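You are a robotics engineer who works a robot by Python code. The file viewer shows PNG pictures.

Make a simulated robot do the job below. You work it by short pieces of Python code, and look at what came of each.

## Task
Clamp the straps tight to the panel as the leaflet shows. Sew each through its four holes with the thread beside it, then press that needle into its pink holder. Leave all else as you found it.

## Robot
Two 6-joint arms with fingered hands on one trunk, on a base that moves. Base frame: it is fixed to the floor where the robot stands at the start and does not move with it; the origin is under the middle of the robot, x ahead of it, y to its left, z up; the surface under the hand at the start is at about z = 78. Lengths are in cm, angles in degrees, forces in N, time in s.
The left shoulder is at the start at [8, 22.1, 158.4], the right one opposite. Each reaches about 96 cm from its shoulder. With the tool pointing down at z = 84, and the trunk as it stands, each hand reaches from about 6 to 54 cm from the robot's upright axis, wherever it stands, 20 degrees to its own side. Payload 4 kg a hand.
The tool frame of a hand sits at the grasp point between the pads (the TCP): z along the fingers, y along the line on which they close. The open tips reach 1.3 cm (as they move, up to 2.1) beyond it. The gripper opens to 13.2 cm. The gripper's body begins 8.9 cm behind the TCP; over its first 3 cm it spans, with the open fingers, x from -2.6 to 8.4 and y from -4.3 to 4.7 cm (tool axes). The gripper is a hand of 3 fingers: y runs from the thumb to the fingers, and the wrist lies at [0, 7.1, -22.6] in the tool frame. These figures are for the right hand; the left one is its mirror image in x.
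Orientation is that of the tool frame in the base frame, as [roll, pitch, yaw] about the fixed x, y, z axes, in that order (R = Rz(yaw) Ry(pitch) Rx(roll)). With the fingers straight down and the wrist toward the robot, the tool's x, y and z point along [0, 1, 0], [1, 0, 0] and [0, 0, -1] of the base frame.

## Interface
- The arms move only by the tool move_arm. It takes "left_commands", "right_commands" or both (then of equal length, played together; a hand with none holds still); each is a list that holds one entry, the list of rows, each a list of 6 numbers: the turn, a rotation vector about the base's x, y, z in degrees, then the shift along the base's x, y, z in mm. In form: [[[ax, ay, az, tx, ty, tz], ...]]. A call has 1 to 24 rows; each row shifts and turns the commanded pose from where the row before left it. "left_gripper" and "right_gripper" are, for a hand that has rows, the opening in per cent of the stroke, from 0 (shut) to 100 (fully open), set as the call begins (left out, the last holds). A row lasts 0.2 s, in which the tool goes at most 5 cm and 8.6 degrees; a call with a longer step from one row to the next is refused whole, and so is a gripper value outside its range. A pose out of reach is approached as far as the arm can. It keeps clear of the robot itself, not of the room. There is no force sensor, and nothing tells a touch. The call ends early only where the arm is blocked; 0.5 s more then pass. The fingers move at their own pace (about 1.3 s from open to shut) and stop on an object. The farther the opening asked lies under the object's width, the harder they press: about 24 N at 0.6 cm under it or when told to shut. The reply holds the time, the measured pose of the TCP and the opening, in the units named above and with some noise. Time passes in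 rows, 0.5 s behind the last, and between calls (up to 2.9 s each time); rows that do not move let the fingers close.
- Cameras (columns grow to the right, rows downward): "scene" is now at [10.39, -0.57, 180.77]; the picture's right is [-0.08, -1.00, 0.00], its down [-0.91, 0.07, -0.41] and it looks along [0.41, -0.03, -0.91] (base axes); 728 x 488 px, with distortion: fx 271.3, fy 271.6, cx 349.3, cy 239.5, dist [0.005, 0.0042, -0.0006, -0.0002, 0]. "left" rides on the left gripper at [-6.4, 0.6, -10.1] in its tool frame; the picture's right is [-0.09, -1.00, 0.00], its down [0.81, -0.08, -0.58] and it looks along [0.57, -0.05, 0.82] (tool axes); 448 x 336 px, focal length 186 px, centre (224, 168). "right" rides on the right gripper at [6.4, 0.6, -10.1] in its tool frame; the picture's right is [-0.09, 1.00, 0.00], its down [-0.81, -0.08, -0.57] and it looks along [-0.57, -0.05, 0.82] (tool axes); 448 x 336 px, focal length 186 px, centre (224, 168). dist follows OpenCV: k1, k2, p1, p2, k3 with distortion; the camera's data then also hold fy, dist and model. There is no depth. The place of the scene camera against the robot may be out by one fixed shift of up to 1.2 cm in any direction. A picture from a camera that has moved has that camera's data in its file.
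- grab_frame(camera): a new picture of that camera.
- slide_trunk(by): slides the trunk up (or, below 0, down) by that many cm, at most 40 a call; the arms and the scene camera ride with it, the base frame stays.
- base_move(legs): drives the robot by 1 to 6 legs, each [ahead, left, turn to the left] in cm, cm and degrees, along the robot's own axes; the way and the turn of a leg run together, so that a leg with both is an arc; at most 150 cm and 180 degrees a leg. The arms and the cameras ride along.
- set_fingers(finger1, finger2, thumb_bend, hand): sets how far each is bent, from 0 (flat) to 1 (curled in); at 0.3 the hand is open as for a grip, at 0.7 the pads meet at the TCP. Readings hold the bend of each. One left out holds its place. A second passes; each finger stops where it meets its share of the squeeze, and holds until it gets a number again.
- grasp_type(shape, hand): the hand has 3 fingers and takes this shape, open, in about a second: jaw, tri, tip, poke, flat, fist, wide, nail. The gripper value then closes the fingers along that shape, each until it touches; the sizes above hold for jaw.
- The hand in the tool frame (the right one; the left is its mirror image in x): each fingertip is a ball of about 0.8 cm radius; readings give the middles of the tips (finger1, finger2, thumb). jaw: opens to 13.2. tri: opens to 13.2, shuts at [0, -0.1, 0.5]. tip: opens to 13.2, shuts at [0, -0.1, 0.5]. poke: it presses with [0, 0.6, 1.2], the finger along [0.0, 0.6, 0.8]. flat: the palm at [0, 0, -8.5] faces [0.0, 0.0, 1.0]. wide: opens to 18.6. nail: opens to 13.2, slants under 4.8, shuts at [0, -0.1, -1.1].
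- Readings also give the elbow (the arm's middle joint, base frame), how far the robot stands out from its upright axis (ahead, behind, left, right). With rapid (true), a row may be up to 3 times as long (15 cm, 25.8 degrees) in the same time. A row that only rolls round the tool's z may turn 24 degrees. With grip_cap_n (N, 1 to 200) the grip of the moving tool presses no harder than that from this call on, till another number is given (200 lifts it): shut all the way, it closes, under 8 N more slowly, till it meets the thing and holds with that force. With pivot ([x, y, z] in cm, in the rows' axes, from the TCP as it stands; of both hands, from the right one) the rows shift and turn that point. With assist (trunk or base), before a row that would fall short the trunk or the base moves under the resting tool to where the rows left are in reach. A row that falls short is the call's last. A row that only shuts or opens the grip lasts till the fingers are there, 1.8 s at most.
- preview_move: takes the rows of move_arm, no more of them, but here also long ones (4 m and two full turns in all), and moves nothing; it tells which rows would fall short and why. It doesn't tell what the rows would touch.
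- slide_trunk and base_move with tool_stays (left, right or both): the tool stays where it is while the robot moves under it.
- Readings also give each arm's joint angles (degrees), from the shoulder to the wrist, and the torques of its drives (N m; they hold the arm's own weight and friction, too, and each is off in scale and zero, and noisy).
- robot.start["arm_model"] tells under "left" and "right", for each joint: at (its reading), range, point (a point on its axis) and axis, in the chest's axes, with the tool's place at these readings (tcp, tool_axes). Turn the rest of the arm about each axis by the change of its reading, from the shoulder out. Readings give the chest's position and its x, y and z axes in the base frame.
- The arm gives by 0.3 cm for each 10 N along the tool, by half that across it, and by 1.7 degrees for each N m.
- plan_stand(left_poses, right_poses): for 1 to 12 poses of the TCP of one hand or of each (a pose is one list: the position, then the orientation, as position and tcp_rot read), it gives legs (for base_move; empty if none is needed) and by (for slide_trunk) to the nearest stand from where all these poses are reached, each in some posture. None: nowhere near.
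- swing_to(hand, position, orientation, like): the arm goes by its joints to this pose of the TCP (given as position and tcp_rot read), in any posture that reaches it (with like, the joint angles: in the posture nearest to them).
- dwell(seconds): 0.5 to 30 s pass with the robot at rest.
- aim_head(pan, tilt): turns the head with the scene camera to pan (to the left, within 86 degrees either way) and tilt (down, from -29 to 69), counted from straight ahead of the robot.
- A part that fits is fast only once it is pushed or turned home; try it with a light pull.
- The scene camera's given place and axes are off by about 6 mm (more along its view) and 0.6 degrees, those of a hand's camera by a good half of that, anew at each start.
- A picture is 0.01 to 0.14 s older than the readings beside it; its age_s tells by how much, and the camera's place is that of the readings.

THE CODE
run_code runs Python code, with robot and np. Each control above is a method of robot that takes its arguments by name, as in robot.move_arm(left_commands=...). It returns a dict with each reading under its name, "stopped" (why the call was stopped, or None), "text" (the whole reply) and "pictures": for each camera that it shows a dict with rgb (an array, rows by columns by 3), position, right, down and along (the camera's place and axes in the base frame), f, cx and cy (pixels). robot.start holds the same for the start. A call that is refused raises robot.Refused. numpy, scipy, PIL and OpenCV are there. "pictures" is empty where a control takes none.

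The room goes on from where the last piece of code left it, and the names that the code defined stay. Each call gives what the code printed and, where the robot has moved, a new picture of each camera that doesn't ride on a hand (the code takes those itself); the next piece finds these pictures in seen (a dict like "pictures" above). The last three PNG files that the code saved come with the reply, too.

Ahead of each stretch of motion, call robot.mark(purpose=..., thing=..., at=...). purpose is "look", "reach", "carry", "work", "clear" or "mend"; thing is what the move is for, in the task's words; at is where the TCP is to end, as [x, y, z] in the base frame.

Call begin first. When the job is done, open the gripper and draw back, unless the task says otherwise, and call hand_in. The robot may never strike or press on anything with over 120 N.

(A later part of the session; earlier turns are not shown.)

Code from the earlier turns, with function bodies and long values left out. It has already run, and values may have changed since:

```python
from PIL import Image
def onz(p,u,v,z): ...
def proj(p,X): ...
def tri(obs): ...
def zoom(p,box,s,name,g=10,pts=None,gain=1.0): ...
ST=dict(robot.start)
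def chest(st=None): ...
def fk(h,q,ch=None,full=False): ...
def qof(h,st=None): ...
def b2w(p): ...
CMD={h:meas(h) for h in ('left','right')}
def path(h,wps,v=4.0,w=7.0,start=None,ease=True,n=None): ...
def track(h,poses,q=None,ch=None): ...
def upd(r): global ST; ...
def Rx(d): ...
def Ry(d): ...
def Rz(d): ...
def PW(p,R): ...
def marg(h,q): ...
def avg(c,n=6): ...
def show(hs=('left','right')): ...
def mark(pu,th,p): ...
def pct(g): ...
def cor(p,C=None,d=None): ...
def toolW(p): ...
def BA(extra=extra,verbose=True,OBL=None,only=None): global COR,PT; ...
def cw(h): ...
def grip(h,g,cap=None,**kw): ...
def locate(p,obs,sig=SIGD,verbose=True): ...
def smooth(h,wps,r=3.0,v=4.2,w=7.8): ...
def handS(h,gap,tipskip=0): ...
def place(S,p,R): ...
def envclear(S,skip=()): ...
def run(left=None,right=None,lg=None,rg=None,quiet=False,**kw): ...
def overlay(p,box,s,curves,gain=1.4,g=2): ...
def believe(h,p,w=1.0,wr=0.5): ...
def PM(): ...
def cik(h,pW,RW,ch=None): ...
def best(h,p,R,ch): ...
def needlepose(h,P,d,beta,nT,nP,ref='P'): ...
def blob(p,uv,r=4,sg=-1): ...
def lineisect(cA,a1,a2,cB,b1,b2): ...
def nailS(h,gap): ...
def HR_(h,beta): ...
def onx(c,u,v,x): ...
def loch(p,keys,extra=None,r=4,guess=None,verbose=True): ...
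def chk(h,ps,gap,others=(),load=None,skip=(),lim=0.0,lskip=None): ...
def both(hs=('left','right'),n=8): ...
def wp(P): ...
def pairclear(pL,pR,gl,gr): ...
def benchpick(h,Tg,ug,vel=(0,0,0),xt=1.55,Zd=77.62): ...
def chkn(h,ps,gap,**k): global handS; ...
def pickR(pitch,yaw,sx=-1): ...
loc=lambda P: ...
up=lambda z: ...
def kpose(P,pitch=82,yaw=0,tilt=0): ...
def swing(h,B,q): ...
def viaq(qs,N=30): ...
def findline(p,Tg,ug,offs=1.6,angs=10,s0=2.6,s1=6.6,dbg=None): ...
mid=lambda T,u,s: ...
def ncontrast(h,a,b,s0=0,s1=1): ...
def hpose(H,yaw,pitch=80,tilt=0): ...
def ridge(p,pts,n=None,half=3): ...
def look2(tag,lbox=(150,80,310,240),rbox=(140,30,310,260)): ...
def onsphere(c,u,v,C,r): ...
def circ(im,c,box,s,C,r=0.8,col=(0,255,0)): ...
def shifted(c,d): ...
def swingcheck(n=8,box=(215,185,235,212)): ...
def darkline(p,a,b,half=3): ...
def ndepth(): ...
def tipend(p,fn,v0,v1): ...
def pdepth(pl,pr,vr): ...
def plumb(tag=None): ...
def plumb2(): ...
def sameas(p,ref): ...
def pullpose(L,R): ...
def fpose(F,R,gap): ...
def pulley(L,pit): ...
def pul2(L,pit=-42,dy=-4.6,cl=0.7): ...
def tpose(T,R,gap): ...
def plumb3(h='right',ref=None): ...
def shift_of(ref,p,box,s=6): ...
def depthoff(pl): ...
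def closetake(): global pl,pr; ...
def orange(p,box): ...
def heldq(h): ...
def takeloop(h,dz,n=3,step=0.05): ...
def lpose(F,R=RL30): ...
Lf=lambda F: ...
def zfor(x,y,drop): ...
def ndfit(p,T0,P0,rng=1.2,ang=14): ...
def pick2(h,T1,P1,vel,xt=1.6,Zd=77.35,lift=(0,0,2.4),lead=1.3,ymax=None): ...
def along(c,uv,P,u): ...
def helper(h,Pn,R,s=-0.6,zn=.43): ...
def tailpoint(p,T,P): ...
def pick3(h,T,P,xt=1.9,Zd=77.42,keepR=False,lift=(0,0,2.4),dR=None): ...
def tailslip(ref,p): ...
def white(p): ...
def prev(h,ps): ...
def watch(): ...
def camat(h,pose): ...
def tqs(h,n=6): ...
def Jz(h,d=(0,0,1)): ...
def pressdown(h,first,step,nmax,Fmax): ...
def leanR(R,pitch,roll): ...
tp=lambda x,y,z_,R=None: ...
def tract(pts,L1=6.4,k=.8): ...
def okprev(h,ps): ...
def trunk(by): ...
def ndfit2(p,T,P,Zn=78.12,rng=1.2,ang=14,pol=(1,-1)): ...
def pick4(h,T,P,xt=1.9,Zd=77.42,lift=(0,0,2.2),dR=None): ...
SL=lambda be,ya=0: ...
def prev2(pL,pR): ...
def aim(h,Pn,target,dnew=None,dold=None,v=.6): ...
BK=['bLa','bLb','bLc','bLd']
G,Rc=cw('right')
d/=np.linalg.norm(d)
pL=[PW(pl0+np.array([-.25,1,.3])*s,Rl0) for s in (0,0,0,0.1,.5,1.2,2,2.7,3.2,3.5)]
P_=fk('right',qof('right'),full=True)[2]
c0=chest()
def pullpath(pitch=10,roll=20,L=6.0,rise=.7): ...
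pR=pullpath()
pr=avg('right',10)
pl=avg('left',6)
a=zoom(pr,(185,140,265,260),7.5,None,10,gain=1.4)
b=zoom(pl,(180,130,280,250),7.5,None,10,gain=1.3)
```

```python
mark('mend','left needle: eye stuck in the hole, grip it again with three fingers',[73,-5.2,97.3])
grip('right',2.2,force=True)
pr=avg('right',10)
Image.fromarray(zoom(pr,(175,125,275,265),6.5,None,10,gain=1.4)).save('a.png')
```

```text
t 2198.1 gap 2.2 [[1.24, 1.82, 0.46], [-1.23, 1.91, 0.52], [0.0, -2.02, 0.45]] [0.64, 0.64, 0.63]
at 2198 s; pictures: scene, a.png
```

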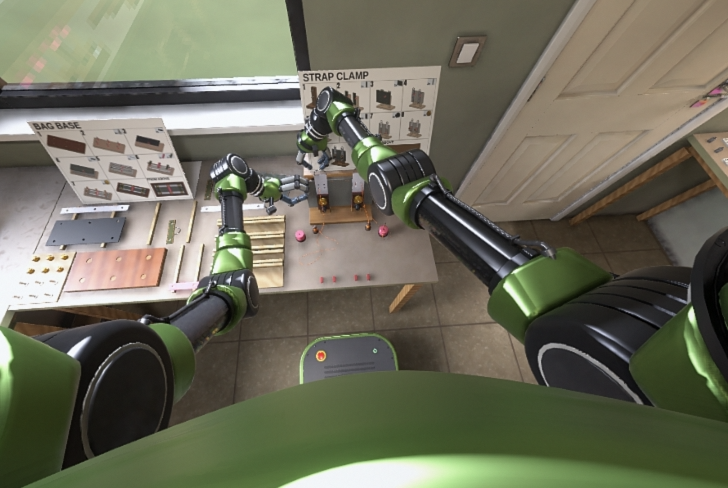

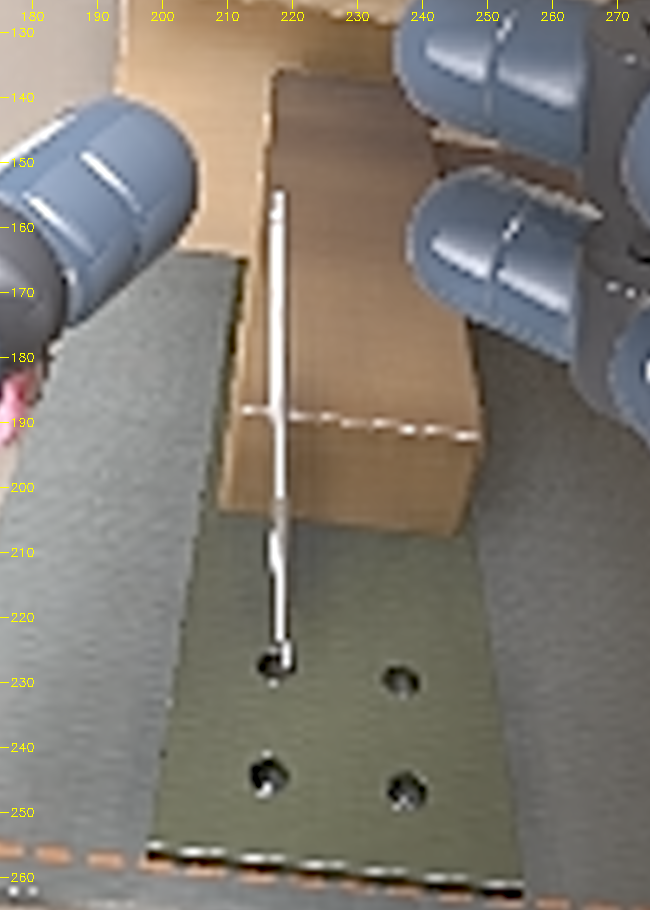

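```python
loch(pr,['bLa','bLb','bLd'],extra={'bLc':(217.3,227.3)},r=4);cr=cor(pr);t,R=toolW(pr);print(t)
E=onx(cr,218.6,226.5,68.75);print('at face',E)
for zz in (97.8,97.4,97.0,96.6,96.2,95.8):
    Q=onz(cr,217.7,154.5,zz);print(Q.round(2),'out %.2f'%np.linalg.norm(Q-E),(R.T@(Q-t)).round(2))
Image.fromarray(zoom(pr,(205,205,232,237),26,None,5,gain=1.4)).save('a.png')
```

```text
locate [ 0.06  0.   -0.09  0.01 -0.06 -0.  ] res px [ 0.2 -0.1 -0.1 -0.  -0.1 -0.   0.1 -0.2]
[76.62 -4.97 98.21]
at face [68.75 -5.77 97.31]
[76.34 -4.74 97.8 ] out 7.68 [-0.25 -0.29  0.39]
[76.14 -4.75 97.4 ] out 7.46 [-0.48 -0.32  0.77]
[75.94 -4.76 97.  ] out 7.27 [-0.71 -0.36  1.15]
[75.74 -4.77 96.6 ] out 7.10 [-0.94 -0.4   1.53]
[75.54 -4.77 96.2 ] out 6.96 [-1.17 -0.44  1.91]
[75.34 -4.78 95.8 ] out 6.84 [-1.4  -0.48  2.3 ]
at 2198 s; pictures: a.png
```

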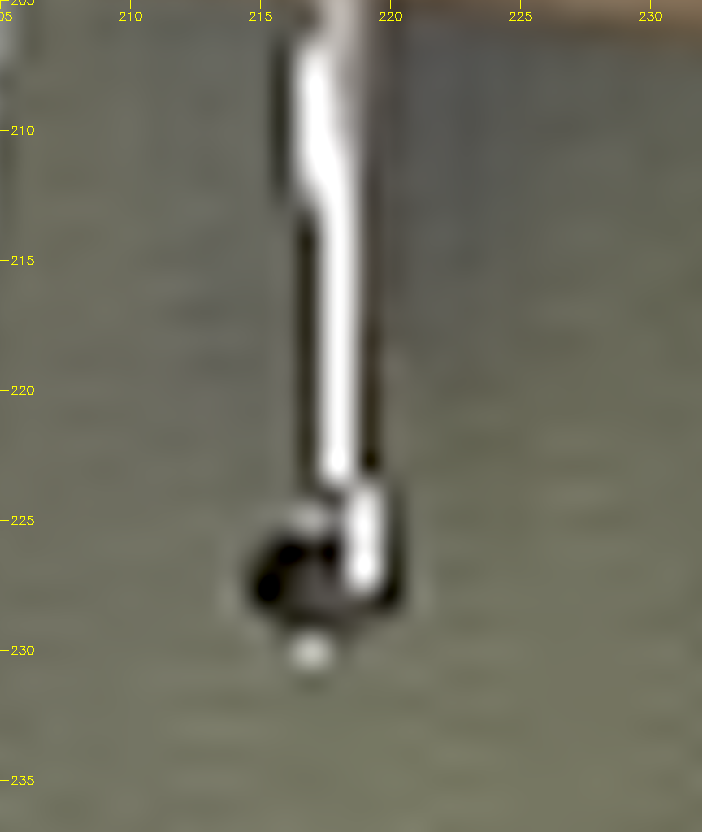

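```python
nT0,nP0=np.array([-1.85,-.38,-.45]),np.array([5.3,-.45,-.45])
def gpose(h,E,dirn,beta,s):
    """nail grip on a needle that leaves the hole at E along dirn; TCP s from the face"""
    dirn=np.array(dirn,float)/np.linalg.norm(dirn);a,b=(nT0,nP0) if h=='left' else (np.array([1.9,-.27,-.38]),np.array([-5.3,-.27,-.38]))
    p,R=needlepose(h,E,dirn,beta,a,b);mid=a+(b-a)*(-a[0])/(b[0]-a[0])
    return np.array(E)+dirn*s-R@mid,R
E=np.array([68.75,-5.74,97.33])
for be in (50,62,72):
    for yw in (.14,.05):
        for s in (2.3,2.5):
            G=gpose('left',E,[1,yw,-.23],be,s);print(be,yw,s,G[0].round(1),best('left',*G,chest())[:36],['%.2f %s'%envclear(place(nailS('left',g),*G)) for g in (2.2,0)])
```

```text
50 0.14 2.3 [71.1 -6.  96.8] [-3, 40, 47, 11, -98, -78] m17 ['0.56 panelJ', '0.49 stripL']
50 0.14 2.5 [71.2 -6.  96.8] [-3, 41, 46, 11, -97, -79] m17 ['0.75 panelJ', '0.68 stripL']
50 0.05 2.3 [71.  -6.2 96.8] [-3, 43, 41, 11, -96, -84] m19 ['0.77 stripL', '0.50 stripL']
50 0.05 2.5 [71.2 -6.2 96.8] [-3, 44, 40, 11, -95, -84] m19 ['0.82 postL', '0.69 stripL']
62 0.14 2.3 [71.1 -6.  96.9] [0, 38, 46, 22, -93, -82] m21 | [0,  ['0.35 panelJ', '0.45 stripL']
62 0.14 2.5 [71.3 -6.  96.9] [0, 39, 45, 22, -93, -82] m22 | [0,  ['0.53 postL', '0.65 stripL']
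62 0.05 2.3 [71.  -6.2 97. ] [0, 43, 37, 22, -91, -88] m23 | [0,  ['0.38 postL', '0.48 stripL']
62 0.05 2.5 [71.2 -6.2 96.9] [0, 43, 36, 22, -91, -88] m24 | [0,  ['0.37 postL', '0.51 postL']
72 0.14 2.3 [71.1 -6.  97. ] [3, 38, 42, 31, -89, -86] m25 | [3,  ['0.12 postL', '0.27 postL']
72 0.14 2.5 [71.3 -5.9 97. ] [3, 38, 41, 31, -89, -86] m26 | [3,  ['0.13 postL', '0.28 postL']
72 0.05 2.3 [71.1 -6.2 97. ] [3, 44, 30, 32, -87, -93] m27 | [3,  ['-0.07 postL', '0.09 postL']
72 0.05 2.5 [71.3 -6.2 97. ] [3, 45, 28, 32, -86, -93] m25 | [3,  ['-0.07 postL', '0.08 postL']
at 2198 s; pictures: none, as the robot has not moved
```

```python
Gg=gpose('left',E,[1,.14,-.23],55,2.15);Gp=(Gg[0]-Gg[1][:,2]*1.9+[.15,0,0],Gg[1])
pL=smooth('left',[((65.3,2.2,100.2),SL(66,3)),((71.3,2.0,101.2),Gg[1]),Gp],r=2,v=2.6)
GRw=(np.array([74.2,-11.5,101.]),Rz(-8)@HR_('right',-12))
pR=smooth('right',[(cw('right')[0]+[-.6,-.3,2.2],cw('right')[1]),GRw],r=1.5,v=2.2)
print(proj(camat('right',GRw),np.array([PT[k] for k in BK]+[[75.2,-4.8,95.4]])).round(0).tolist())
pc=pairclear(pL,pR,2.2,2.2);print(pc)
assert chkn('left',pL,2.2) and chk('right',pR,2.2) and min(pc)>1 and prev2(pL,pR)
mark('reach','left needle (eye end) behind the panel',Gg[0])
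run(left=pL,right=pR,force=True)
pl,pr=avg('left',10),avg('right',10)
Image.fromarray(np.hstack([zoom(pl,(150,90,300,250),5.5,None,10,gain=1.3),zoom(pr,(90,90,240,250),5.5,None,10,gain=1.3)])).save('b.png')
```

```text
[[183.0, 196.0], [199.0, 196.0], [189.0, 184.0], [205.0, 184.0], [167.0, 122.0]]
[6.8, 6.7, 7.0, 7.1, 6.5, 4.7, 3.0, 2.3]
left 8 rows env (np.float64(0.68), 'panelJ', array([71.1, -4.5, 98. ])) other 9.0 load (9, '') margin 11 err 0.01
right 5 rows env (np.float64(1.59), 'leaf', array([76.5, -5. , 98.7])) other 9.0 load (9, '') margin 24 err 0.01
prev2 True ['every row is in reach']
t 2200.9
left W [71.07 -4.5  97.91] err [-0.02 -0.02 -0.08] rot err [-0.45  0.17  0.29] gap 2.34 q [ -0.2  37.6  52.   16.5 -99.8 -80. ]
right W [ 74.21 -11.47 100.98] err [ 0.01  0.03 -0.02] rot err [0.22 0.08 0.44] gap 2.2 q [-10.3  36.8  62.3  49.1 -80.9 108.7]
at 2201 s; pictures: scene, b.png
```

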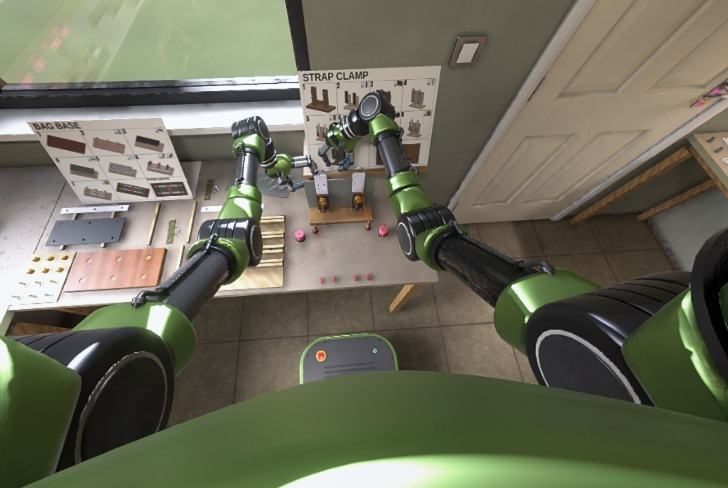

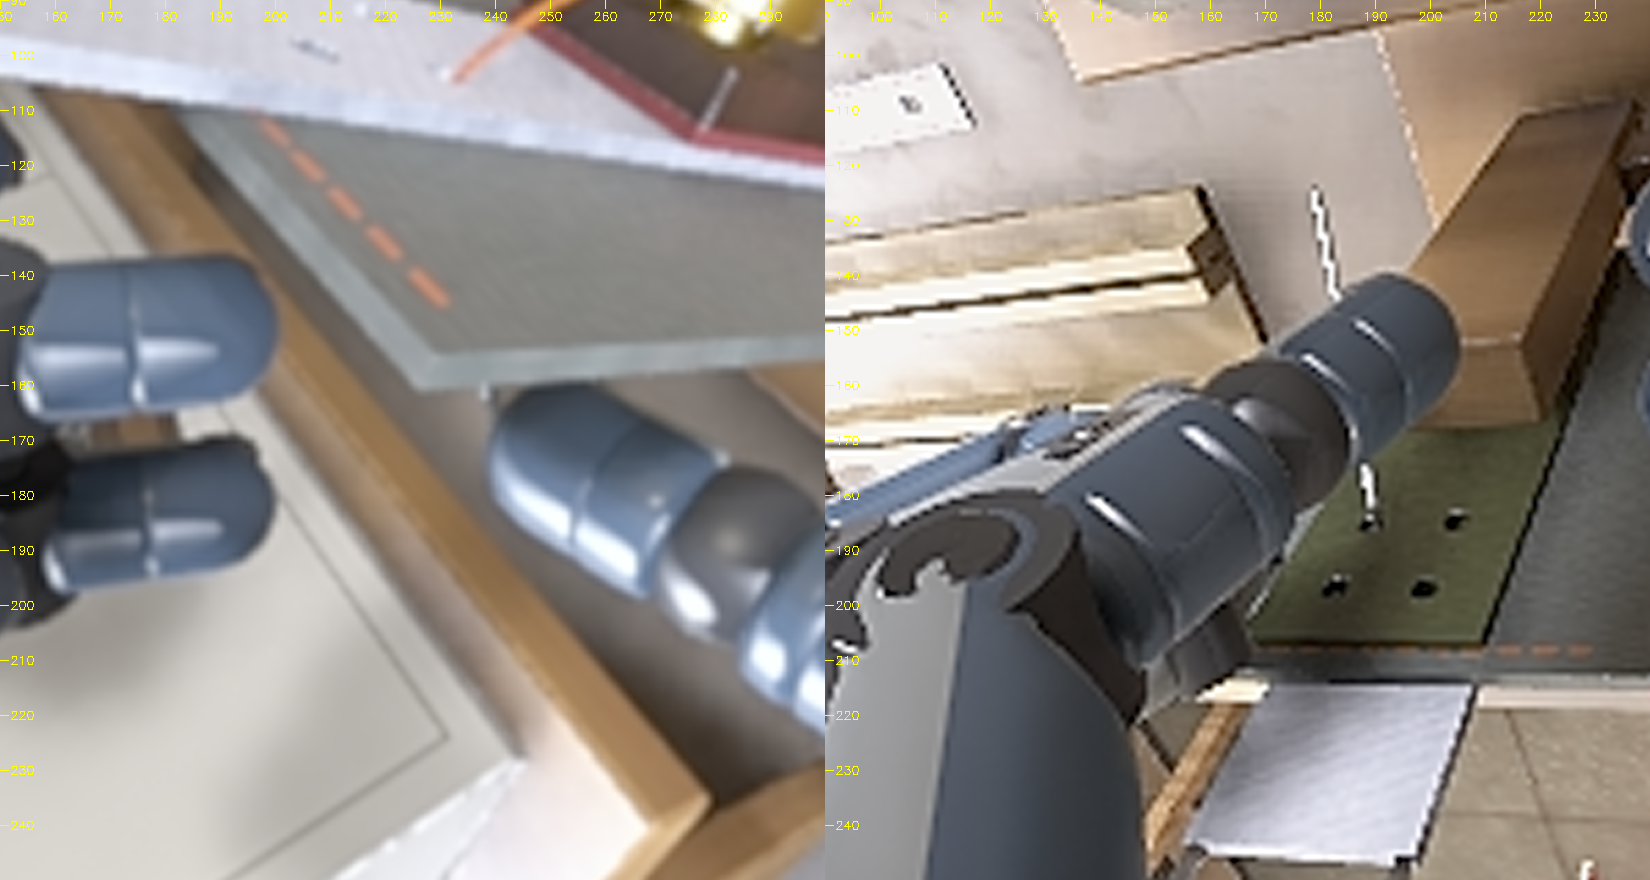

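```python
cr_old=cr;loch(pr,['bLa','bLb','bLd'],extra={'bLc':(189.2,185)},r=3);cr=cor(pr);pl['d']=np.zeros(6)
print(tri([(cr_old,217.7,154.5),(cr,179,123.7)]))
E=onx(cr,189.7,184,68.75);print(E)
locate(pl,{'sLc':(231.7,103.5),'sLa':(207.5,98.7)});cl=cor(pl)
for zz in (96.5,96,95.5,95,94.5,94):
    Q=onz(cr,179,123.7,zz);uv=proj(cl,np.linspace(E,Q,30));print(Q.round(2),'out %.2f'%np.linalg.norm(Q-E),'u at v=161: %.1f'%np.interp(161,uv[:,1],uv[:,0]),uv[-1].round(1))
Image.fromarray(zoom(pl,(215,145,285,235),10,None,10,gain=1.6)).save('b.png')
```

```text
locate [ 0.07 -0.02 -0.07 -0.03 -0.05 -0.02] res px [-0.1 -0.   0.1 -0.3  0.2 -0.2 -0.1  0.1]
(array([74.21, -4.83, 93.51]), [[0.0, -0.1], [-0.0, 0.1]])
[68.75 -5.67 97.23]
locate [ 0.05  0.03 -0.03 -0.   -0.   -0.  ] res px [-0.   0.   0.1  0.1]
[75.24 -6.62 96.5 ] out 6.60 u at v=161: 211.8 [203.4 181.1]
[75.07 -6.32 96.  ] out 6.47 u at v=161: 216.5 [210.3 181.2]
[74.9  -6.02 95.5 ] out 6.39 u at v=161: 221.2 [217.1 181.3]
[74.73 -5.73 95.  ] out 6.38 u at v=161: 225.8 [223.9 181.4]
[74.56 -5.43 94.5 ] out 6.42 u at v=161: 230.4 [230.7 181.5]
[74.39 -5.13 94.  ] out 6.52 u at v=161: 235.0 [237.4 181.6]
at 2201 s; pictures: b.png
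```

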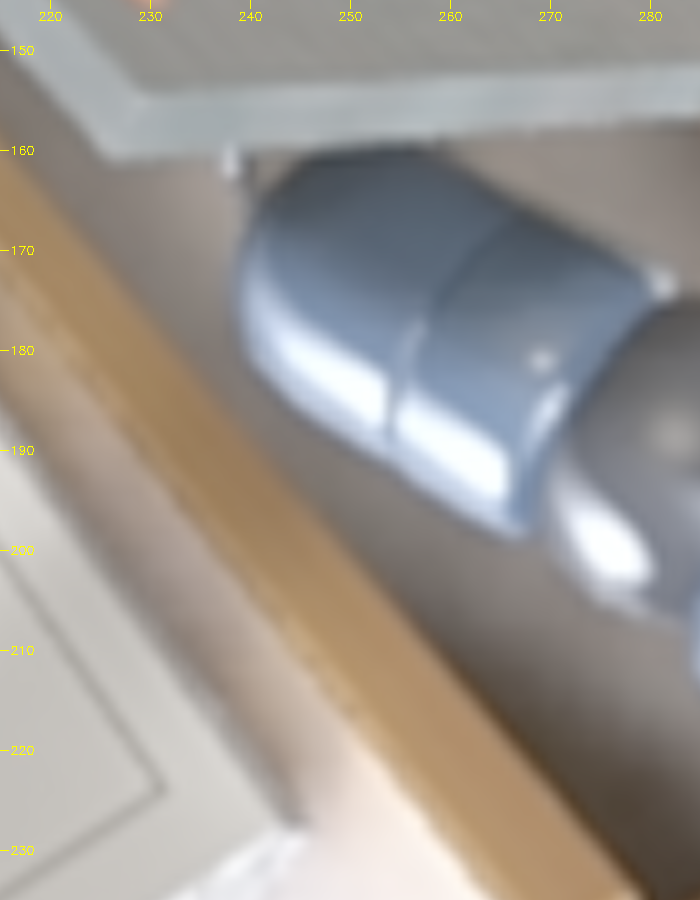

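```python
Pt=np.array([74.21,-4.83,93.51]);dn=(Pt-E)/np.linalg.norm(Pt-E);print(dn)
c0=chest()
for be in (45,60,75):
    for s in (3.8,4.2,4.6):
        G=gpose('left',E,dn,be,s);print(be,s,G[0].round(1),[best('left',*G,(c0[0]+[0,0,dz],c0[1]))[:32] for dz in (0,-7)],['%.2f %s'%envclear(place(nailS('left',g),*G)) for g in (1.8,0)])
```

```text
[ 0.82  0.13 -0.56]
45 3.8 [71.9 -5.8 95.1] ['unreach', 'unreach'] ['0.26 postL', '0.43 postL']
45 4.2 [72.3 -5.7 94.9] ['unreach', 'unreach'] ['0.48 postL', '0.61 postL']
45 4.6 [72.6 -5.7 94.6] ['unreach', 'unreach'] ['0.76 postL', '0.87 postL']
60 3.8 [72.  -5.8 95.2] ['unreach', 'unreach'] ['0.00 postL', '0.16 postL']
60 4.2 [72.3 -5.7 95. ] ['unreach', 'unreach'] ['0.25 postL', '0.38 postL']
60 4.6 [72.7 -5.7 94.8] ['unreach', 'unreach'] ['0.54 postL', '0.66 postL']
75 3.8 [72.1 -5.7 95.3] ['unreach', 'unreach'] ['-0.24 postL', '-0.09 postL']
75 4.2 [72.4 -5.7 95.1] ['unreach', 'unreach'] ['-0.01 postL', '0.15 postL']
75 4.6 [72.7 -5.6 94.9] ['unreach', 'unreach'] ['0.21 postL', '0.35 postL']
at 2201 s; pictures: none, as the robot has not moved
```

```python
for be in (60,75):
  for dr,yw in ((.56,.13),(.45,.13),(.45,.22)):
    d_=np.array([np.sqrt(1-dr**2-yw**2),yw,-dr]);G=gpose('left',E,d_,be,4.2)
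    print(be,dr,yw,G[0].round(1),[best('left',*G,(c0[0]+[0,0,dz],c0[1]))[:32] for dz in (-7,-14,-21,-28)],'%.2f %s'%envclear(place(nailS('left',2.4),*G)))
print([best('right',*cw('right'),(c0[0]+[0,0,dz],c0[1]))[:34] for dz in (-7,-14,-21,-28)])
```

```text
60 0.56 0.13 [72.3 -5.7 95. ] ['unreach', '[1, 54, 32, 27, -115, -72] m0 | ', 'lim -11', 'lim -19'] 0.24 postL
60 0.45 0.13 [72.6 -5.7 95.4] ['[1, 54, 24, 23, -101, -79] m14 |', '[1, 49, 45, 25, -116, -72] m0 | ', 'lim -10', 'lim -18'] 0.54 postL
60 0.45 0.22 [72.6 -5.3 95.4] ['[1, 47, 38, 23, -106, -71] m9 | ', '[1, 46, 52, 25, -118, -66] m-2 |', 'lim -11', 'lim -19'] 0.68 postL
75 0.56 0.13 [72.4 -5.6 95.1] ['unreach', '[4, 47, 41, 38, -113, -68] m1 | ', 'lim -7', 'lim -14'] -0.05 postL
75 0.45 0.13 [72.6 -5.7 95.6] ['[4, 49, 28, 35, -99, -80] m16 | ', '[4, 44, 49, 37, -112, -70] m3 | ', 'lim -5', 'lim -12'] 0.24 postL
75 0.45 0.22 [72.6 -5.3 95.5] ['[4, 42, 42, 35, -102, -72] m12 |', '[4, 40, 57, 37, -113, -63] m2 | ', 'lim -6', 'lim -12'] 0.41 postL
['[-10, 39, 69, 48, -87, 116] m28 | ', '[-10, 43, 75, 48, -93, 123] m21 | ', '[-10, 48, 78, 49, -99, 129] m16 | ', '[-10, 54, 79, 50, -103, 135] m11 |']
at 2201 s; pictures: none, as the robot has not moved
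```

```python
r=upd(robot.slide_trunk(by=-7,tool_stays='both'));print(r['stopped'],b2w(chest()[0]).round(1));show(['left','right'])
dg=np.array([np.sqrt(1-.46**2-.16**2),.16,-.46]);Gg=gpose('left',E,dg,66,4.2);Gg=(Gg[0]+Gg[1][:,2]*.12,Gg[1])
Gp=(Gg[0]-Gg[1][:,2]*1.5,Gg[1])
pL=smooth('left',[(Gg[0]-Gg[1][:,2]*2.6+[-.2,0,.6],Gg[1]),Gp],r=.8,v=1.6)
GRw=(np.array([73.5,-9.3,101.]),Rz(-5)@HR_('right',-20));pR=smooth('right',[GRw],v=1.5)
pc=pairclear(pL,pR,2.6,5);print(pc)
assert chkn('left',pL,2.6) and chk('right',pR,5) and min(pc)>.6 and prev2(pL,pR)
run(left=pL,right=pR,lg=pct(2.6),rg=pct(5),force=True)
pl,pr=avg('left',10),avg('right',10)
Image.fromarray(np.hstack([zoom(pl,(150,90,300,250),5.5,None,10,gain=1.3),zoom(pr,(130,70,280,230),5.5,None,10,gain=1.3)])).save('b.png')
```

```text
None [  5.6 -12.7 141.4]
left W [70.99 -4.43 97.95] err [-0.11  0.05 -0.05] rot err [-0.48  0.15  0.22] gap 2.34 q [  -0.2   37.3   63.6   17.4 -110.7  -76.6]
right W [ 74.3  -11.55 101.09] err [ 0.1  -0.05  0.09] rot err [ 0.08 -0.04  0.32] gap 2.2 q [-10.3  38.5  70.7  48.3 -87.5 116.2]
[0.7, 0.6, 0.8, 0.6]
left 4 rows env (np.float64(0.71), 'panelJ', array([71.2, -4.4, 97.9])) other 9.0 load (9, '') margin 6 err 0.01
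right 2 rows env (np.float64(2.42), 'panelJ', array([ 73.5,  -9.3, 101. ])) other 9.0 load (9, '') margin 29 err 0.00
Traceback (most recent call last):
  File "code779", line 7, in <module>
    assert chkn('left',pL,2.6) and chk('right',pR,5) and min(pc)>.6 and prev2(pL,pR)
           ^^^^^^^^^^^^^^^^^^^^^^^^^^^^^^^^^^^^^^^^^^^^^^^^^^^^^^^^^^^^^^^^^^^^^^^^^
AssertionError
at 2203 s; pictures: scene
```

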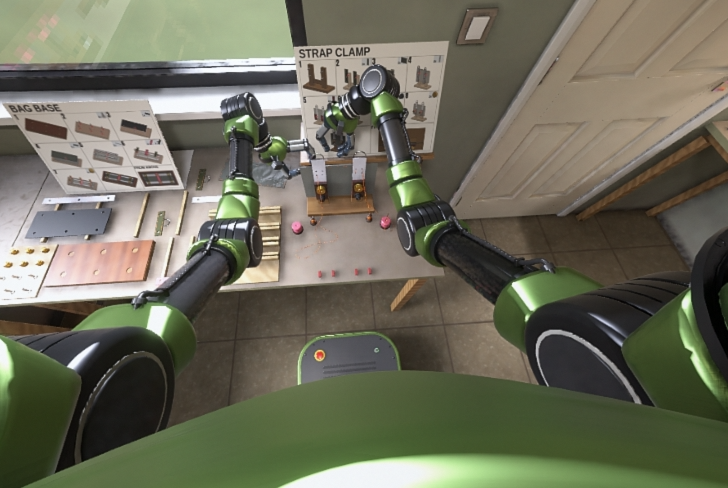

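```python
for pos,R_ in (((72,-11.5,103),Ry(4)@Rz(5)@HR_('right',-22)),((72,-12,102),Rz(10)@HR_('right',-30)),((71.8,-11.5,103),Rz(0)@HR_('right',-30))):
    G=(np.array(pos,float),R_);print(proj(camat('right',G),np.array([PT['bLc'],Gg[0],Pt])).round(0).tolist(),pairclear([PW(*Gg),PW(*Gp)],[PW(*G)],2.6,3.5),envclear(place(handS('right',3.5),*G)),best('right',*G,chest())[:34])
```

```text
[[193.0, 138.0], [197.0, 96.0], [197.0, 74.0]] [3.7, 4.2] (np.float64(1.69575977917215), 'panelJ') [-7, 42, 63, 63, -96, 108] m18 | [
[[191.0, 138.0], [201.0, 96.0], [205.0, 73.0]] [3.7, 4.3] (np.float64(1.8930413280190066), 'panelJ') [-4, 41, 59, 71, -98, 98] m17 | [-
[[205.0, 143.0], [210.0, 102.0], [212.0, 82.0]] [3.9, 4.5] (np.float64(1.2499999999999845), 'strapR') [-5, 35, 71, 69, -90, 107] m24 | [
at 2203 s; pictures: none, as the robot has not moved
```

```python
GRw=(np.array([72.6,-11.5,102.]),Rz(5)@HR_('right',-26));pR=smooth('right',[GRw],v=1.0)
pc=pairclear(pL,pR,2.6,3.5);print(pc)
assert chkn('left',pL,2.6) and chk('right',pR,3.5) and min(pc)>.6 and prev2(pL,pR)
run(left=pL,right=pR,lg=pct(2.6),rg=pct(3.5),force=True)
pl,pr=avg('left',10),avg('right',10)
Image.fromarray(np.hstack([zoom(pl,(160,90,290,230),6.4,None,10,gain=1.3),zoom(pr,(130,50,270,190),6.4,None,10,gain=1.3)])).save('b.png')
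print(proj(cor(pl),np.array([E,Pt])),proj(cor(pr),np.array([E,Pt])))
```

```text
[2.2, 2.9, 3.6, 3.6]
left 4 rows env (np.float64(0.71), 'panelJ', array([71.2, -4.4, 97.9])) other 9.0 load (9, '') margin 6 err 0.01
right 4 rows env (np.float64(2.31), 'stripR', array([ 72.6, -11.5, 102. ])) other 9.0 load (9, '') margin 21 err 0.00
prev2 True ['every row is in reach']
t 2204.9
left W [72.52 -4.16 95.88] err [-0.12  0.13 -0.1 ] rot err [-0.16  0.11  0.27] gap 2.66 q [   3.2   47.6   35.2   28.2 -105.1  -75.9]
right W [ 72.73 -11.55 101.99] err [ 0.13 -0.05 -0.01] rot err [-0.07 -0.15  0.02] gap 3.57 q [ -5.7  38.7  66.5  66.3 -94.5 104.1]
[[228.88  88.65]
 [227.78 176.09]] [[193.73 150.41]
 [200.67  88.5 ]]
at 2205 s; pictures: scene, b.png
```

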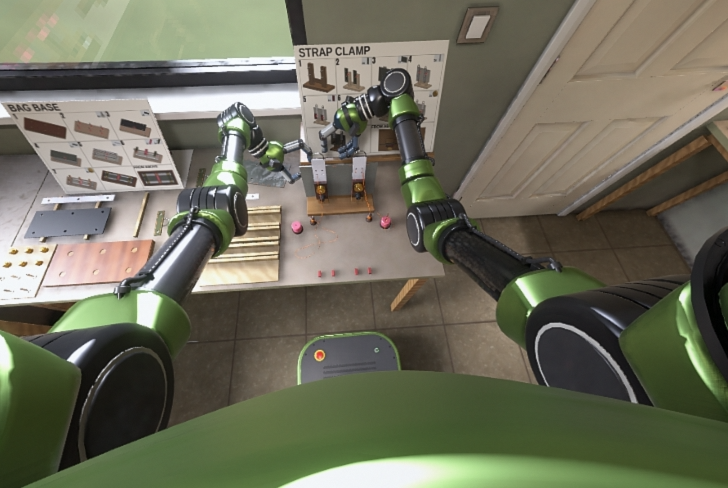

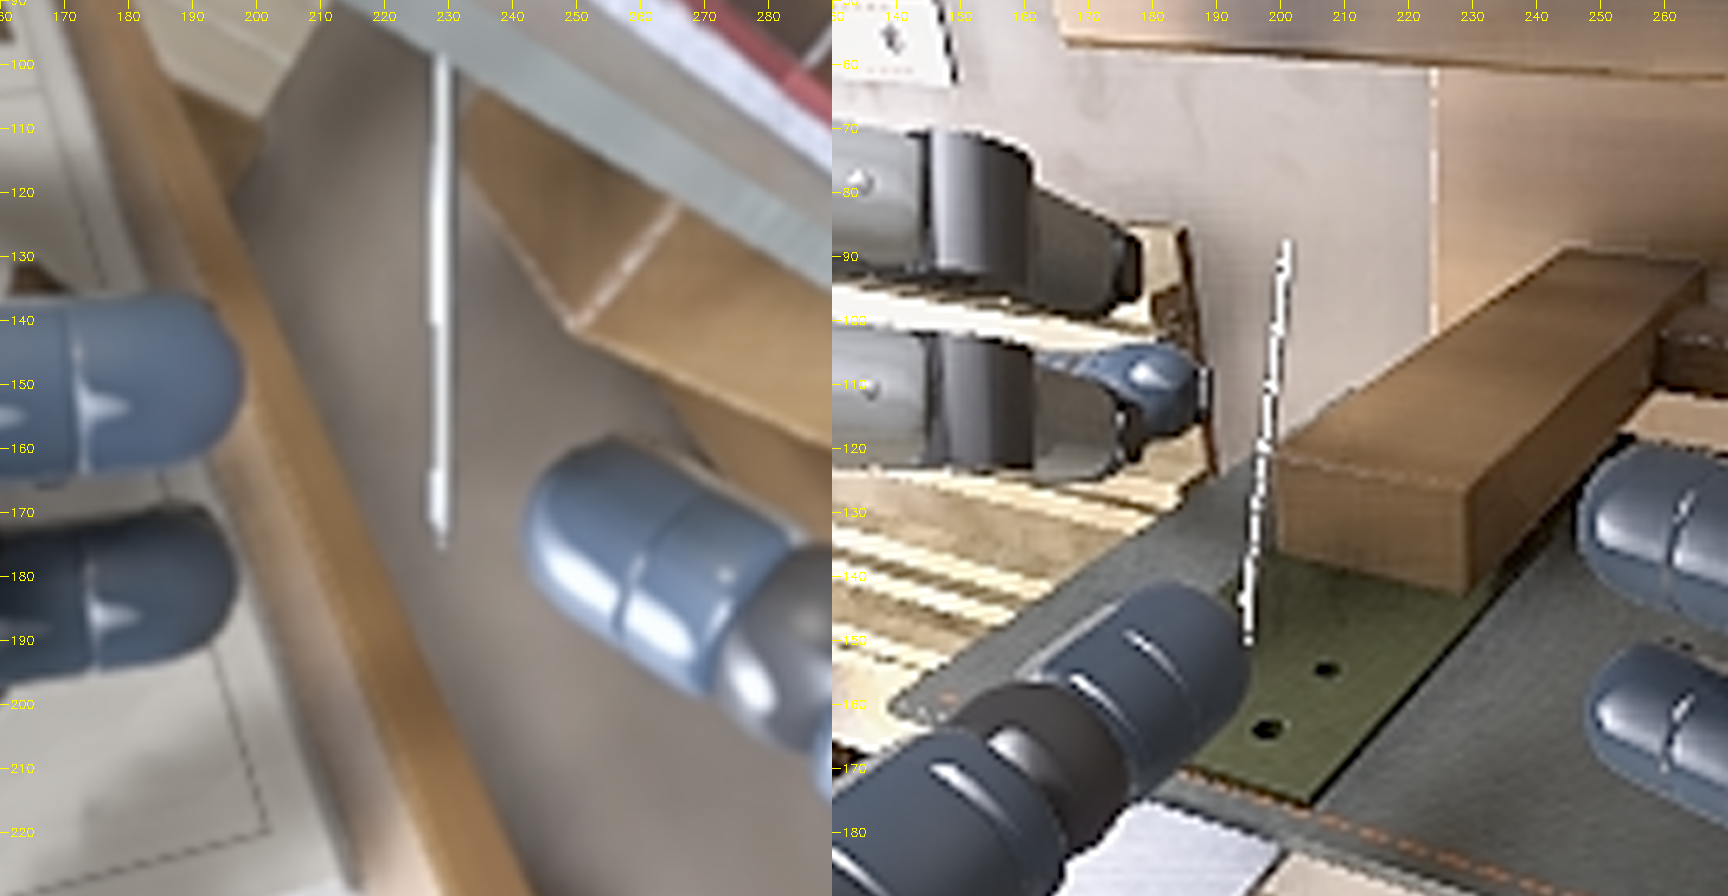

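```python
pr['d']=np.zeros(6);locate(pr,{'bLd':(207.2,154.4),'bLb':(197.8,164)});cr=cor(pr);pl['d']=np.zeros(6);cl=cor(pl)
t,R=toolW(pl)
Pt2,e=tri([(cl,229,175.7),(cr,201,87.2)]);print(Pt2,e)
Lp,u=lineisect(cl,(229.3,100),(229,175),cr,(194.2,145),(201,87.2));print(Lp,u,Lp+u*(68.75-68.3)/u[0])
a=R.T@(Lp-t);b=R.T@u;print([(a+b*(x-a[0])/b[0]).round(2) for x in (-4.2,-1.2,0,1.2)],R.T@(Pt2-t))
F=np.array(ST['left_fingertips']);print(F,proj(cr,t+F@R.T).round(1).tolist(),proj(cr,t+(F+[0,0,.82])@R.T).round(1).tolist())
Image.fromarray(overlay(pr,(160,75,215,135),14,[(proj(cr,t+F@R.T),(0,255,0)),(proj(cr,t+(F+[0,0,.82])@R.T),(255,0,0))],g=5)).save('b.png')
```

```text
locate [-0.04 -0.01  0.02  0.    0.03  0.02] res px [-0.   0.3  0.  -0.1]
[74.22 -4.84 93.4 ] [[-0.3, 0.7], [0.3, 0.5]]
[68.3  -5.71 97.52] [ 0.81  0.13 -0.57] [68.75 -5.64 97.2 ]
[array([-4.2 , -0.21,  0.97]), array([-1.2 , -0.54,  1.2 ]), array([ 0.  , -0.68,  1.29]), array([ 1.2 , -0.81,  1.38])] [ 2.51 -0.93  1.53]
[[-1.13  2.13 -1.08]
 [ 1.2   2.09 -1.11]
 [-0.02 -2.22 -1.23]] [[167.7, 118.4], [167.5, 92.6], [179.1, 112.6]] [[176.2, 118.7], [176.2, 93.0], [186.1, 112.9]]
at 2205 s; pictures: b.png
```

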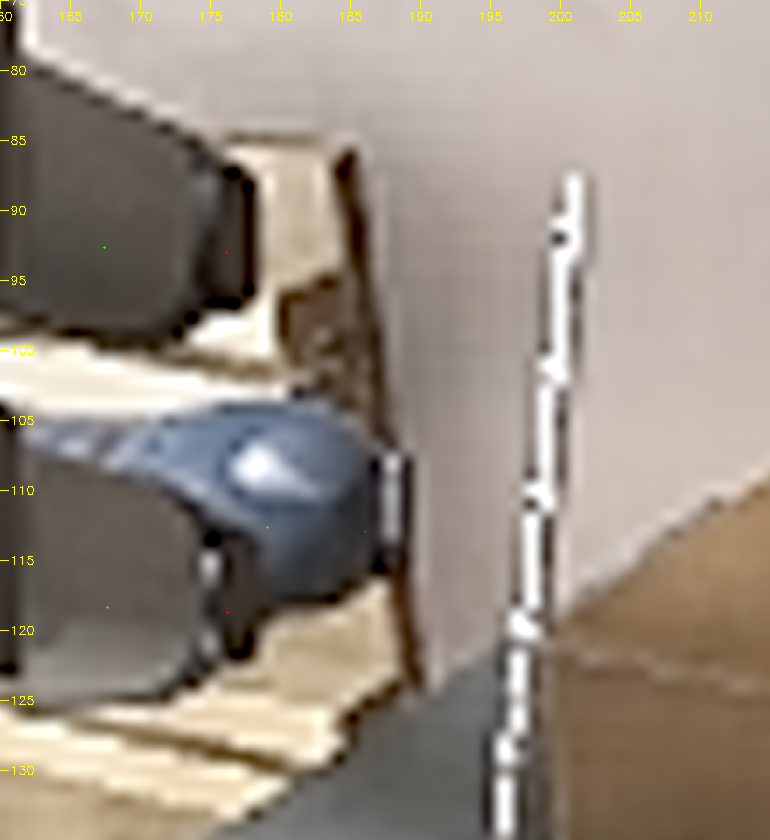

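```python
believe('left',pl);N0=t+R@(a+b*(0-a[0])/b[0])
R1=R@Ry(-3);Gg=(N0-R1@[0.1,-.74,-.55],R1);print(Gg[0],best('left',*Gg,chest())[:36])
ps=path('left',[PW(*Gg)],v=.6);assert chkn('left',ps,2.4,lim=-.05) and okprev('left',ps)
run(left=ps,lg=pct(2.2),force=True)
pl,pr=avg('left',10),avg('right',10);pr['d']=np.zeros(6);locate(pr,{k:blob(pr,x,3) for k,x in (('bLd',(207.2,154.4)),('bLb',(197.8,164)))});cr=cor(pr);t,R=toolW(pl);F=np.array(ST['left_fingertips'])
a=R.T@(Lp-t);b=R.T@u;print([(a+b*(x-a[0])/b[0]).round(2) for x in (-4.2,-1.2,0,1.2)],F)
Image.fromarray(np.hstack([zoom(pl,(190,90,270,210),7,None,10,gain=1.3),overlay(pr,(170,75,230,135),14,[(proj(cr,t+F@R.T),(0,255,0)),(proj(cr,np.linspace(E,Pt2,14)),(255,0,0))],g=5)])).save('b.png')
```

```text
[72.38 -5.9  95.28] unreach
left 5 rows env (np.float64(0.09), 'postL', array([72.4, -5.9, 95.3])) other 9.0 load (9, '') margin 10 err 0.17
prev ok
t 2206.5
left W [72.58 -5.96 95.13] err [ 0.2  -0.06 -0.15] rot err [-0.26  0.03 -0.04] gap 2.17 q [  1.7  59.   10.   28.2 -94.6 -83.2]
locate [-0.04  0.    0.03  0.01  0.03  0.01] res px [-0.1  0.2  0.  -0. ]
[array([-4.2 , -0.29, -0.73]), array([-1.2 , -0.62, -0.67]), array([ 0.  , -0.76, -0.65]), array([ 1.2 , -0.89, -0.62])] [[-1.22  1.92 -1.09]
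 [ 1.21  1.94 -0.97]
 [-0.05 -2.06 -1.23]]
at 2207 s; pictures: scene, b.png
```

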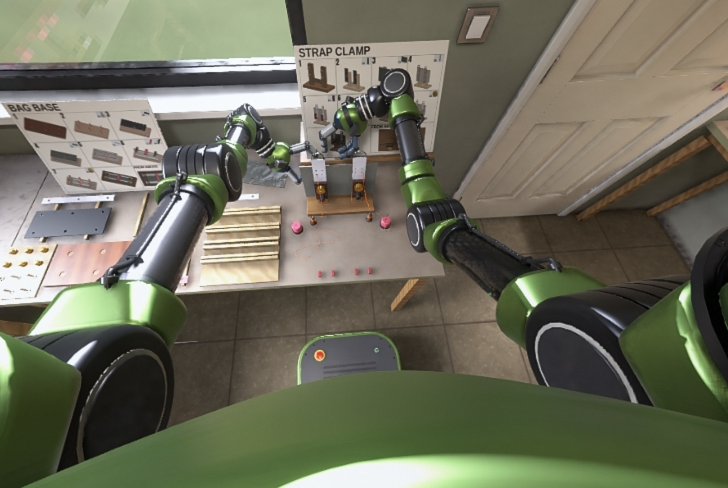

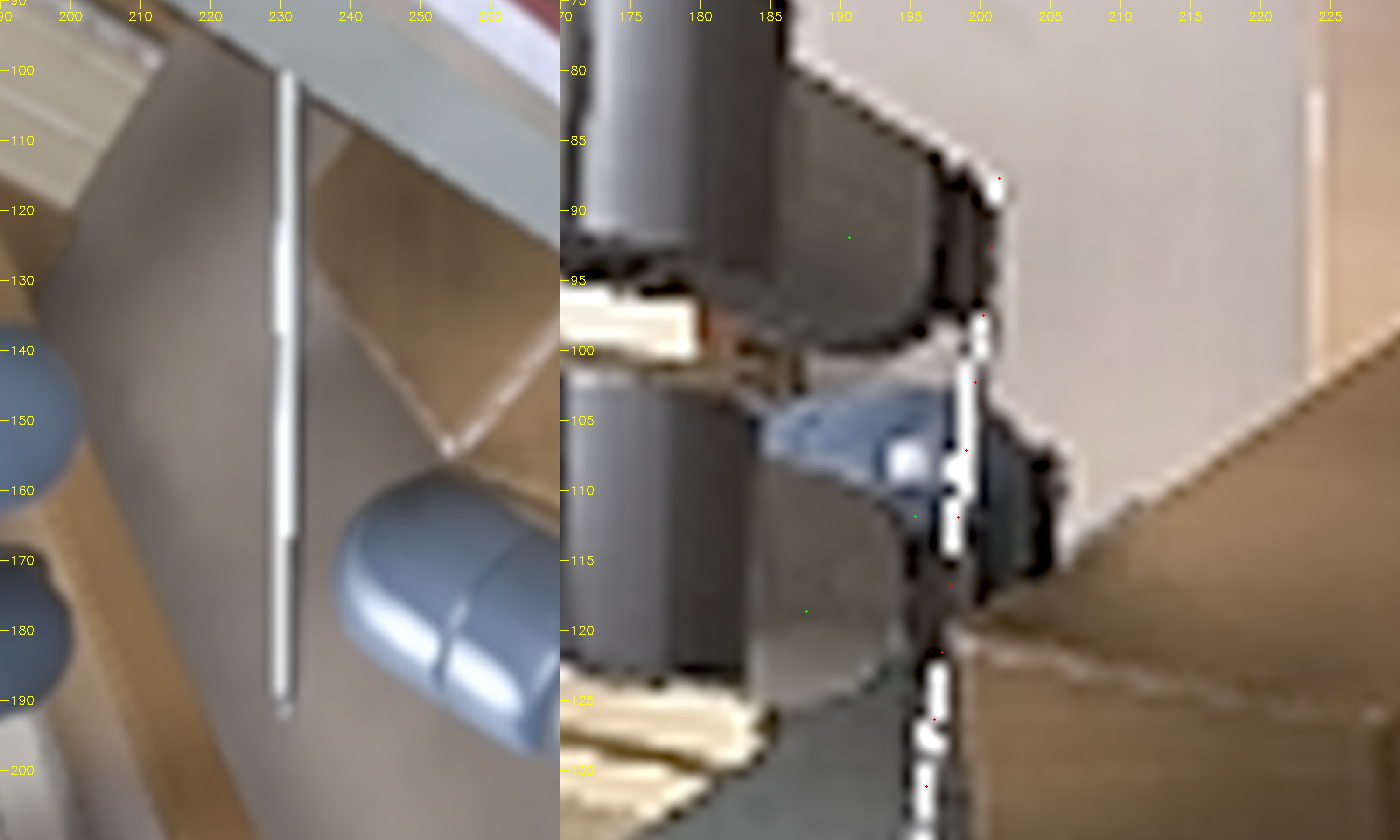

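```python
grip('left',0,cap=5,force=True)
for i in range(3):
    if ST['left_finger_gap']<0.06: break
    run(left=[CMD['left']]*2,quiet=True,force=True)
print(ST['left_fingertips'])
pl,pr=avg('left',6),avg('right',6)
Image.fromarray(np.hstack([zoom(pl,(190,90,270,210),7,None,10,gain=1.3),zoom(pr,(165,75,235,165),9.34,None,10,gain=1.3)[:840]])).save('b.png')
```

```text
t 2208.3 gap 0.0 [[-1.2, 0.46, -1.09], [1.15, 0.43, -1.11], [-0.01, -0.54, -1.31]] [0.76, 0.76, 0.61]
[[-1.2, 0.46, -1.09], [1.15, 0.43, -1.11], [-0.01, -0.54, -1.31]]
at 2208 s; pictures: scene, b.png
```

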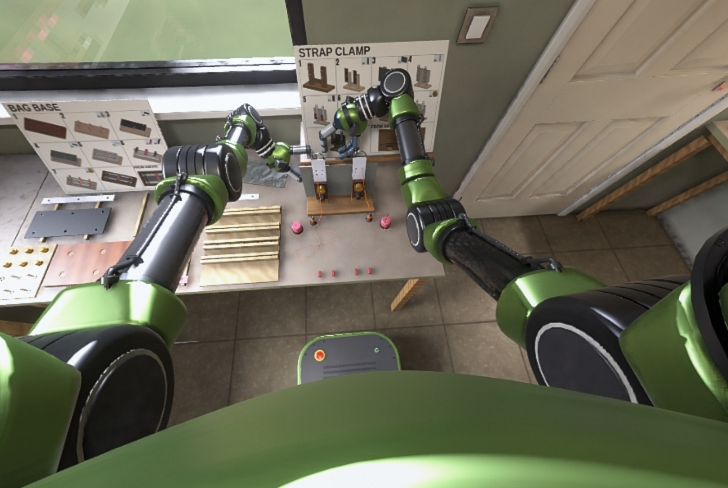

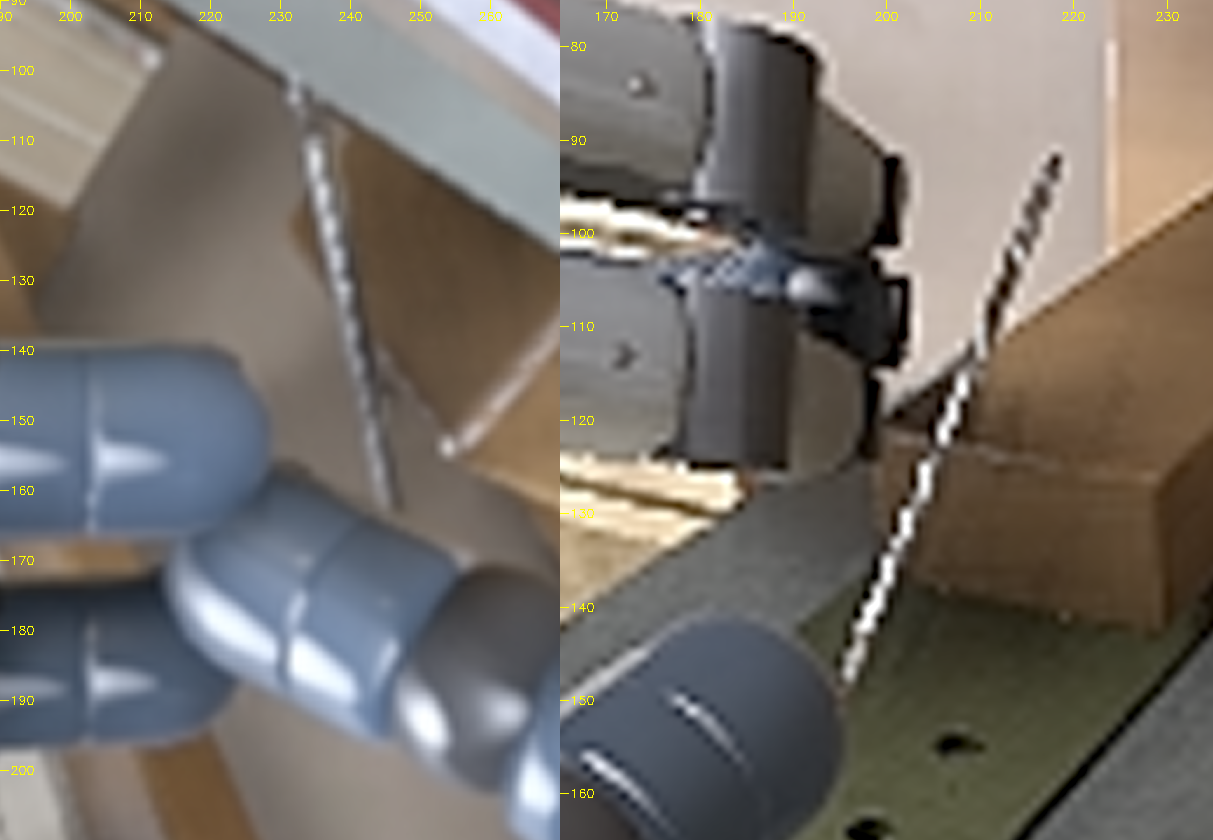

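```python
pl,pr=avg('left',10),avg('right',10);pr['d']=np.zeros(6);locate(pr,{k:blob(pr,x,3) for k,x in (('bLd',(207.2,154.4)),('bLb',(197.8,164)))});cr=cor(pr);cl=cor(pl)
Image.fromarray(np.hstack([zoom(pl,(210,90,270,180),9.4,None,10,gain=1.3),zoom(pr,(175,80,245,170),9.4,None,10,gain=1.3)])).save('b.png')
Lp,u=lineisect(cl,(232.3,103),(245.8,161.5),cr,(196,147.5),(218.5,91.5));print(Lp+u*(68.75-68.3)/u[0],u,Lp+u*(70.8-68.3)/u[0])
print(tri([(cr,218.5,91.5),(cl,247,168)]))
```

```text
locate [-0.04  0.01  0.04  0.02  0.03  0.01] res px [-0.1  0.3  0.  -0.1]
[68.75 -5.81 97.25] [ 0.62 -0.   -0.78] [70.8  -5.82 94.68]
(array([73.2 , -6.31, 91.89]), [[1.8, 3.9], [-1.9, 5.5]])
at 2212 s; pictures: b.png
```

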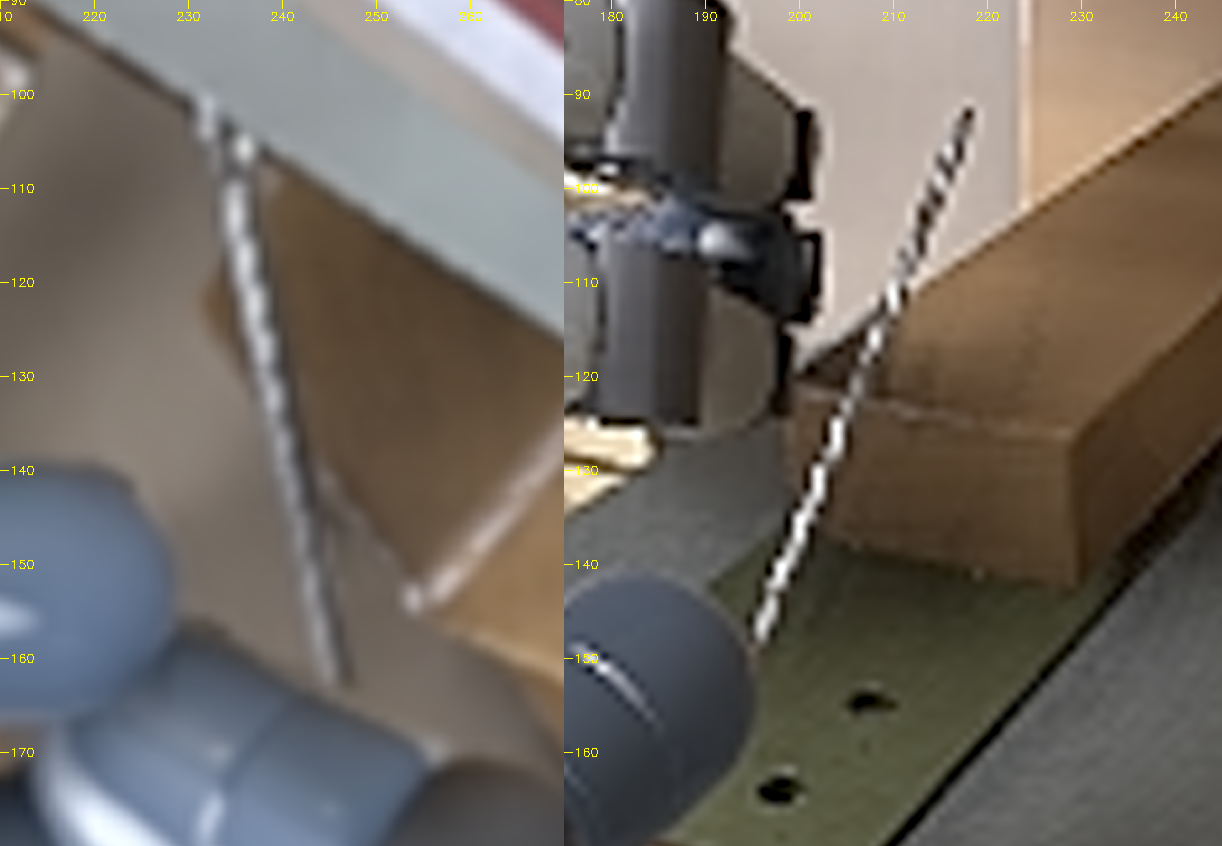

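```python
E=np.array([68.75,-5.81,97.25]);dn=np.array([.62,0,-.785]);dn/=np.linalg.norm(dn)
cc=np.array([-1.2,1.38,.1]);cc/=np.linalg.norm(cc);mid=np.array([-.6,0,.46])
res=[]
for s in (1.9,2.2,2.5,5.2,5.6,6.0):
    for ya in range(10,50,5):
        for be in (-35,-22,-10,0):
            for pi in (-12,-6,0,6,12):
                R=Ry(-pi)@Rz(ya)@HR_('right',be);p=E+dn*s-R@mid
                e=min(envclear(place(handS('right',g),p,R))[0] for g in (1.3,0))
                if e<.12: continue
                res.append((abs(dn@R@cc),s,ya,be,pi,e,p,R))
res.sort(key=lambda r:r[0]);n={}
for r in res:
    if n.get(r[1],0)>=4: continue
    sol=cik('right',r[6],r[7],chest())
    if sol is None: continue
    q=max(sol,key=lambda q:marg('right',q))
    if marg('right',q)<6 or q[2]<25: continue
    n[r[1]]=n.get(r[1],0)+1;print('%.0f deg off'%np.degrees(np.arcsin(r[0])),r[1:5],'clear %.2f'%r[5],q.round(0))
```

```text
0 deg off (5.6, 10, -22, 6) clear 0.20 [-12.  41.  50.  61. -85.  87.]
0 deg off (6.0, 10, -22, 6) clear 0.45 [-12.  42.  48.  61. -84.  86.]
0 deg off (5.2, 25, -10, 6) clear 0.19 [-16.  47.  43.  48. -93.  81.]
0 deg off (5.6, 25, -10, 6) clear 0.43 [-16.  48.  41.  48. -92.  80.]
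0 deg off (6.0, 25, -10, 6) clear 0.54 [-16.  49.  39.  48. -91.  79.]
1 deg off (5.6, 15, -22, 0) clear 0.24 [-12.  52.  29.  62. -88.  81.]
2 deg off (5.2, 25, -10, 0) clear 0.17 [-16.  56.  26.  49. -91.  78.]
2 deg off (5.6, 15, -22, 6) clear 0.27 [-12.  44.  44.  61. -88.  82.]
2 deg off (6.0, 15, -22, 6) clear 0.48 [-12.  45.  41.  61. -87.  81.]
2 deg off (6.0, 20, -10, 6) clear 0.60 [-16.  46.  44.  48. -89.  84.]
3 deg off (5.2, 30, -10, 6) clear 0.12 [-16.  50.  38.  47. -95.  76.]
4 deg off (5.2, 30, 0, 0) clear 0.25 [-19.  55.  31.  39. -93.  79.]
15 deg off (2.2, 15, 0, -6) clear 0.20 [-19.  49.  45.  42. -94. 100.]
18 deg off (2.2, 15, 0, -12) clear 0.20 [-18.  58.  27.  44. -92.  97.]
21 deg off (2.2, 10, 0, -12) clear 0.12 [-18.  55.  33.  43. -91. 103.]
at 2212 s; pictures: none, as the robot has not moved
```

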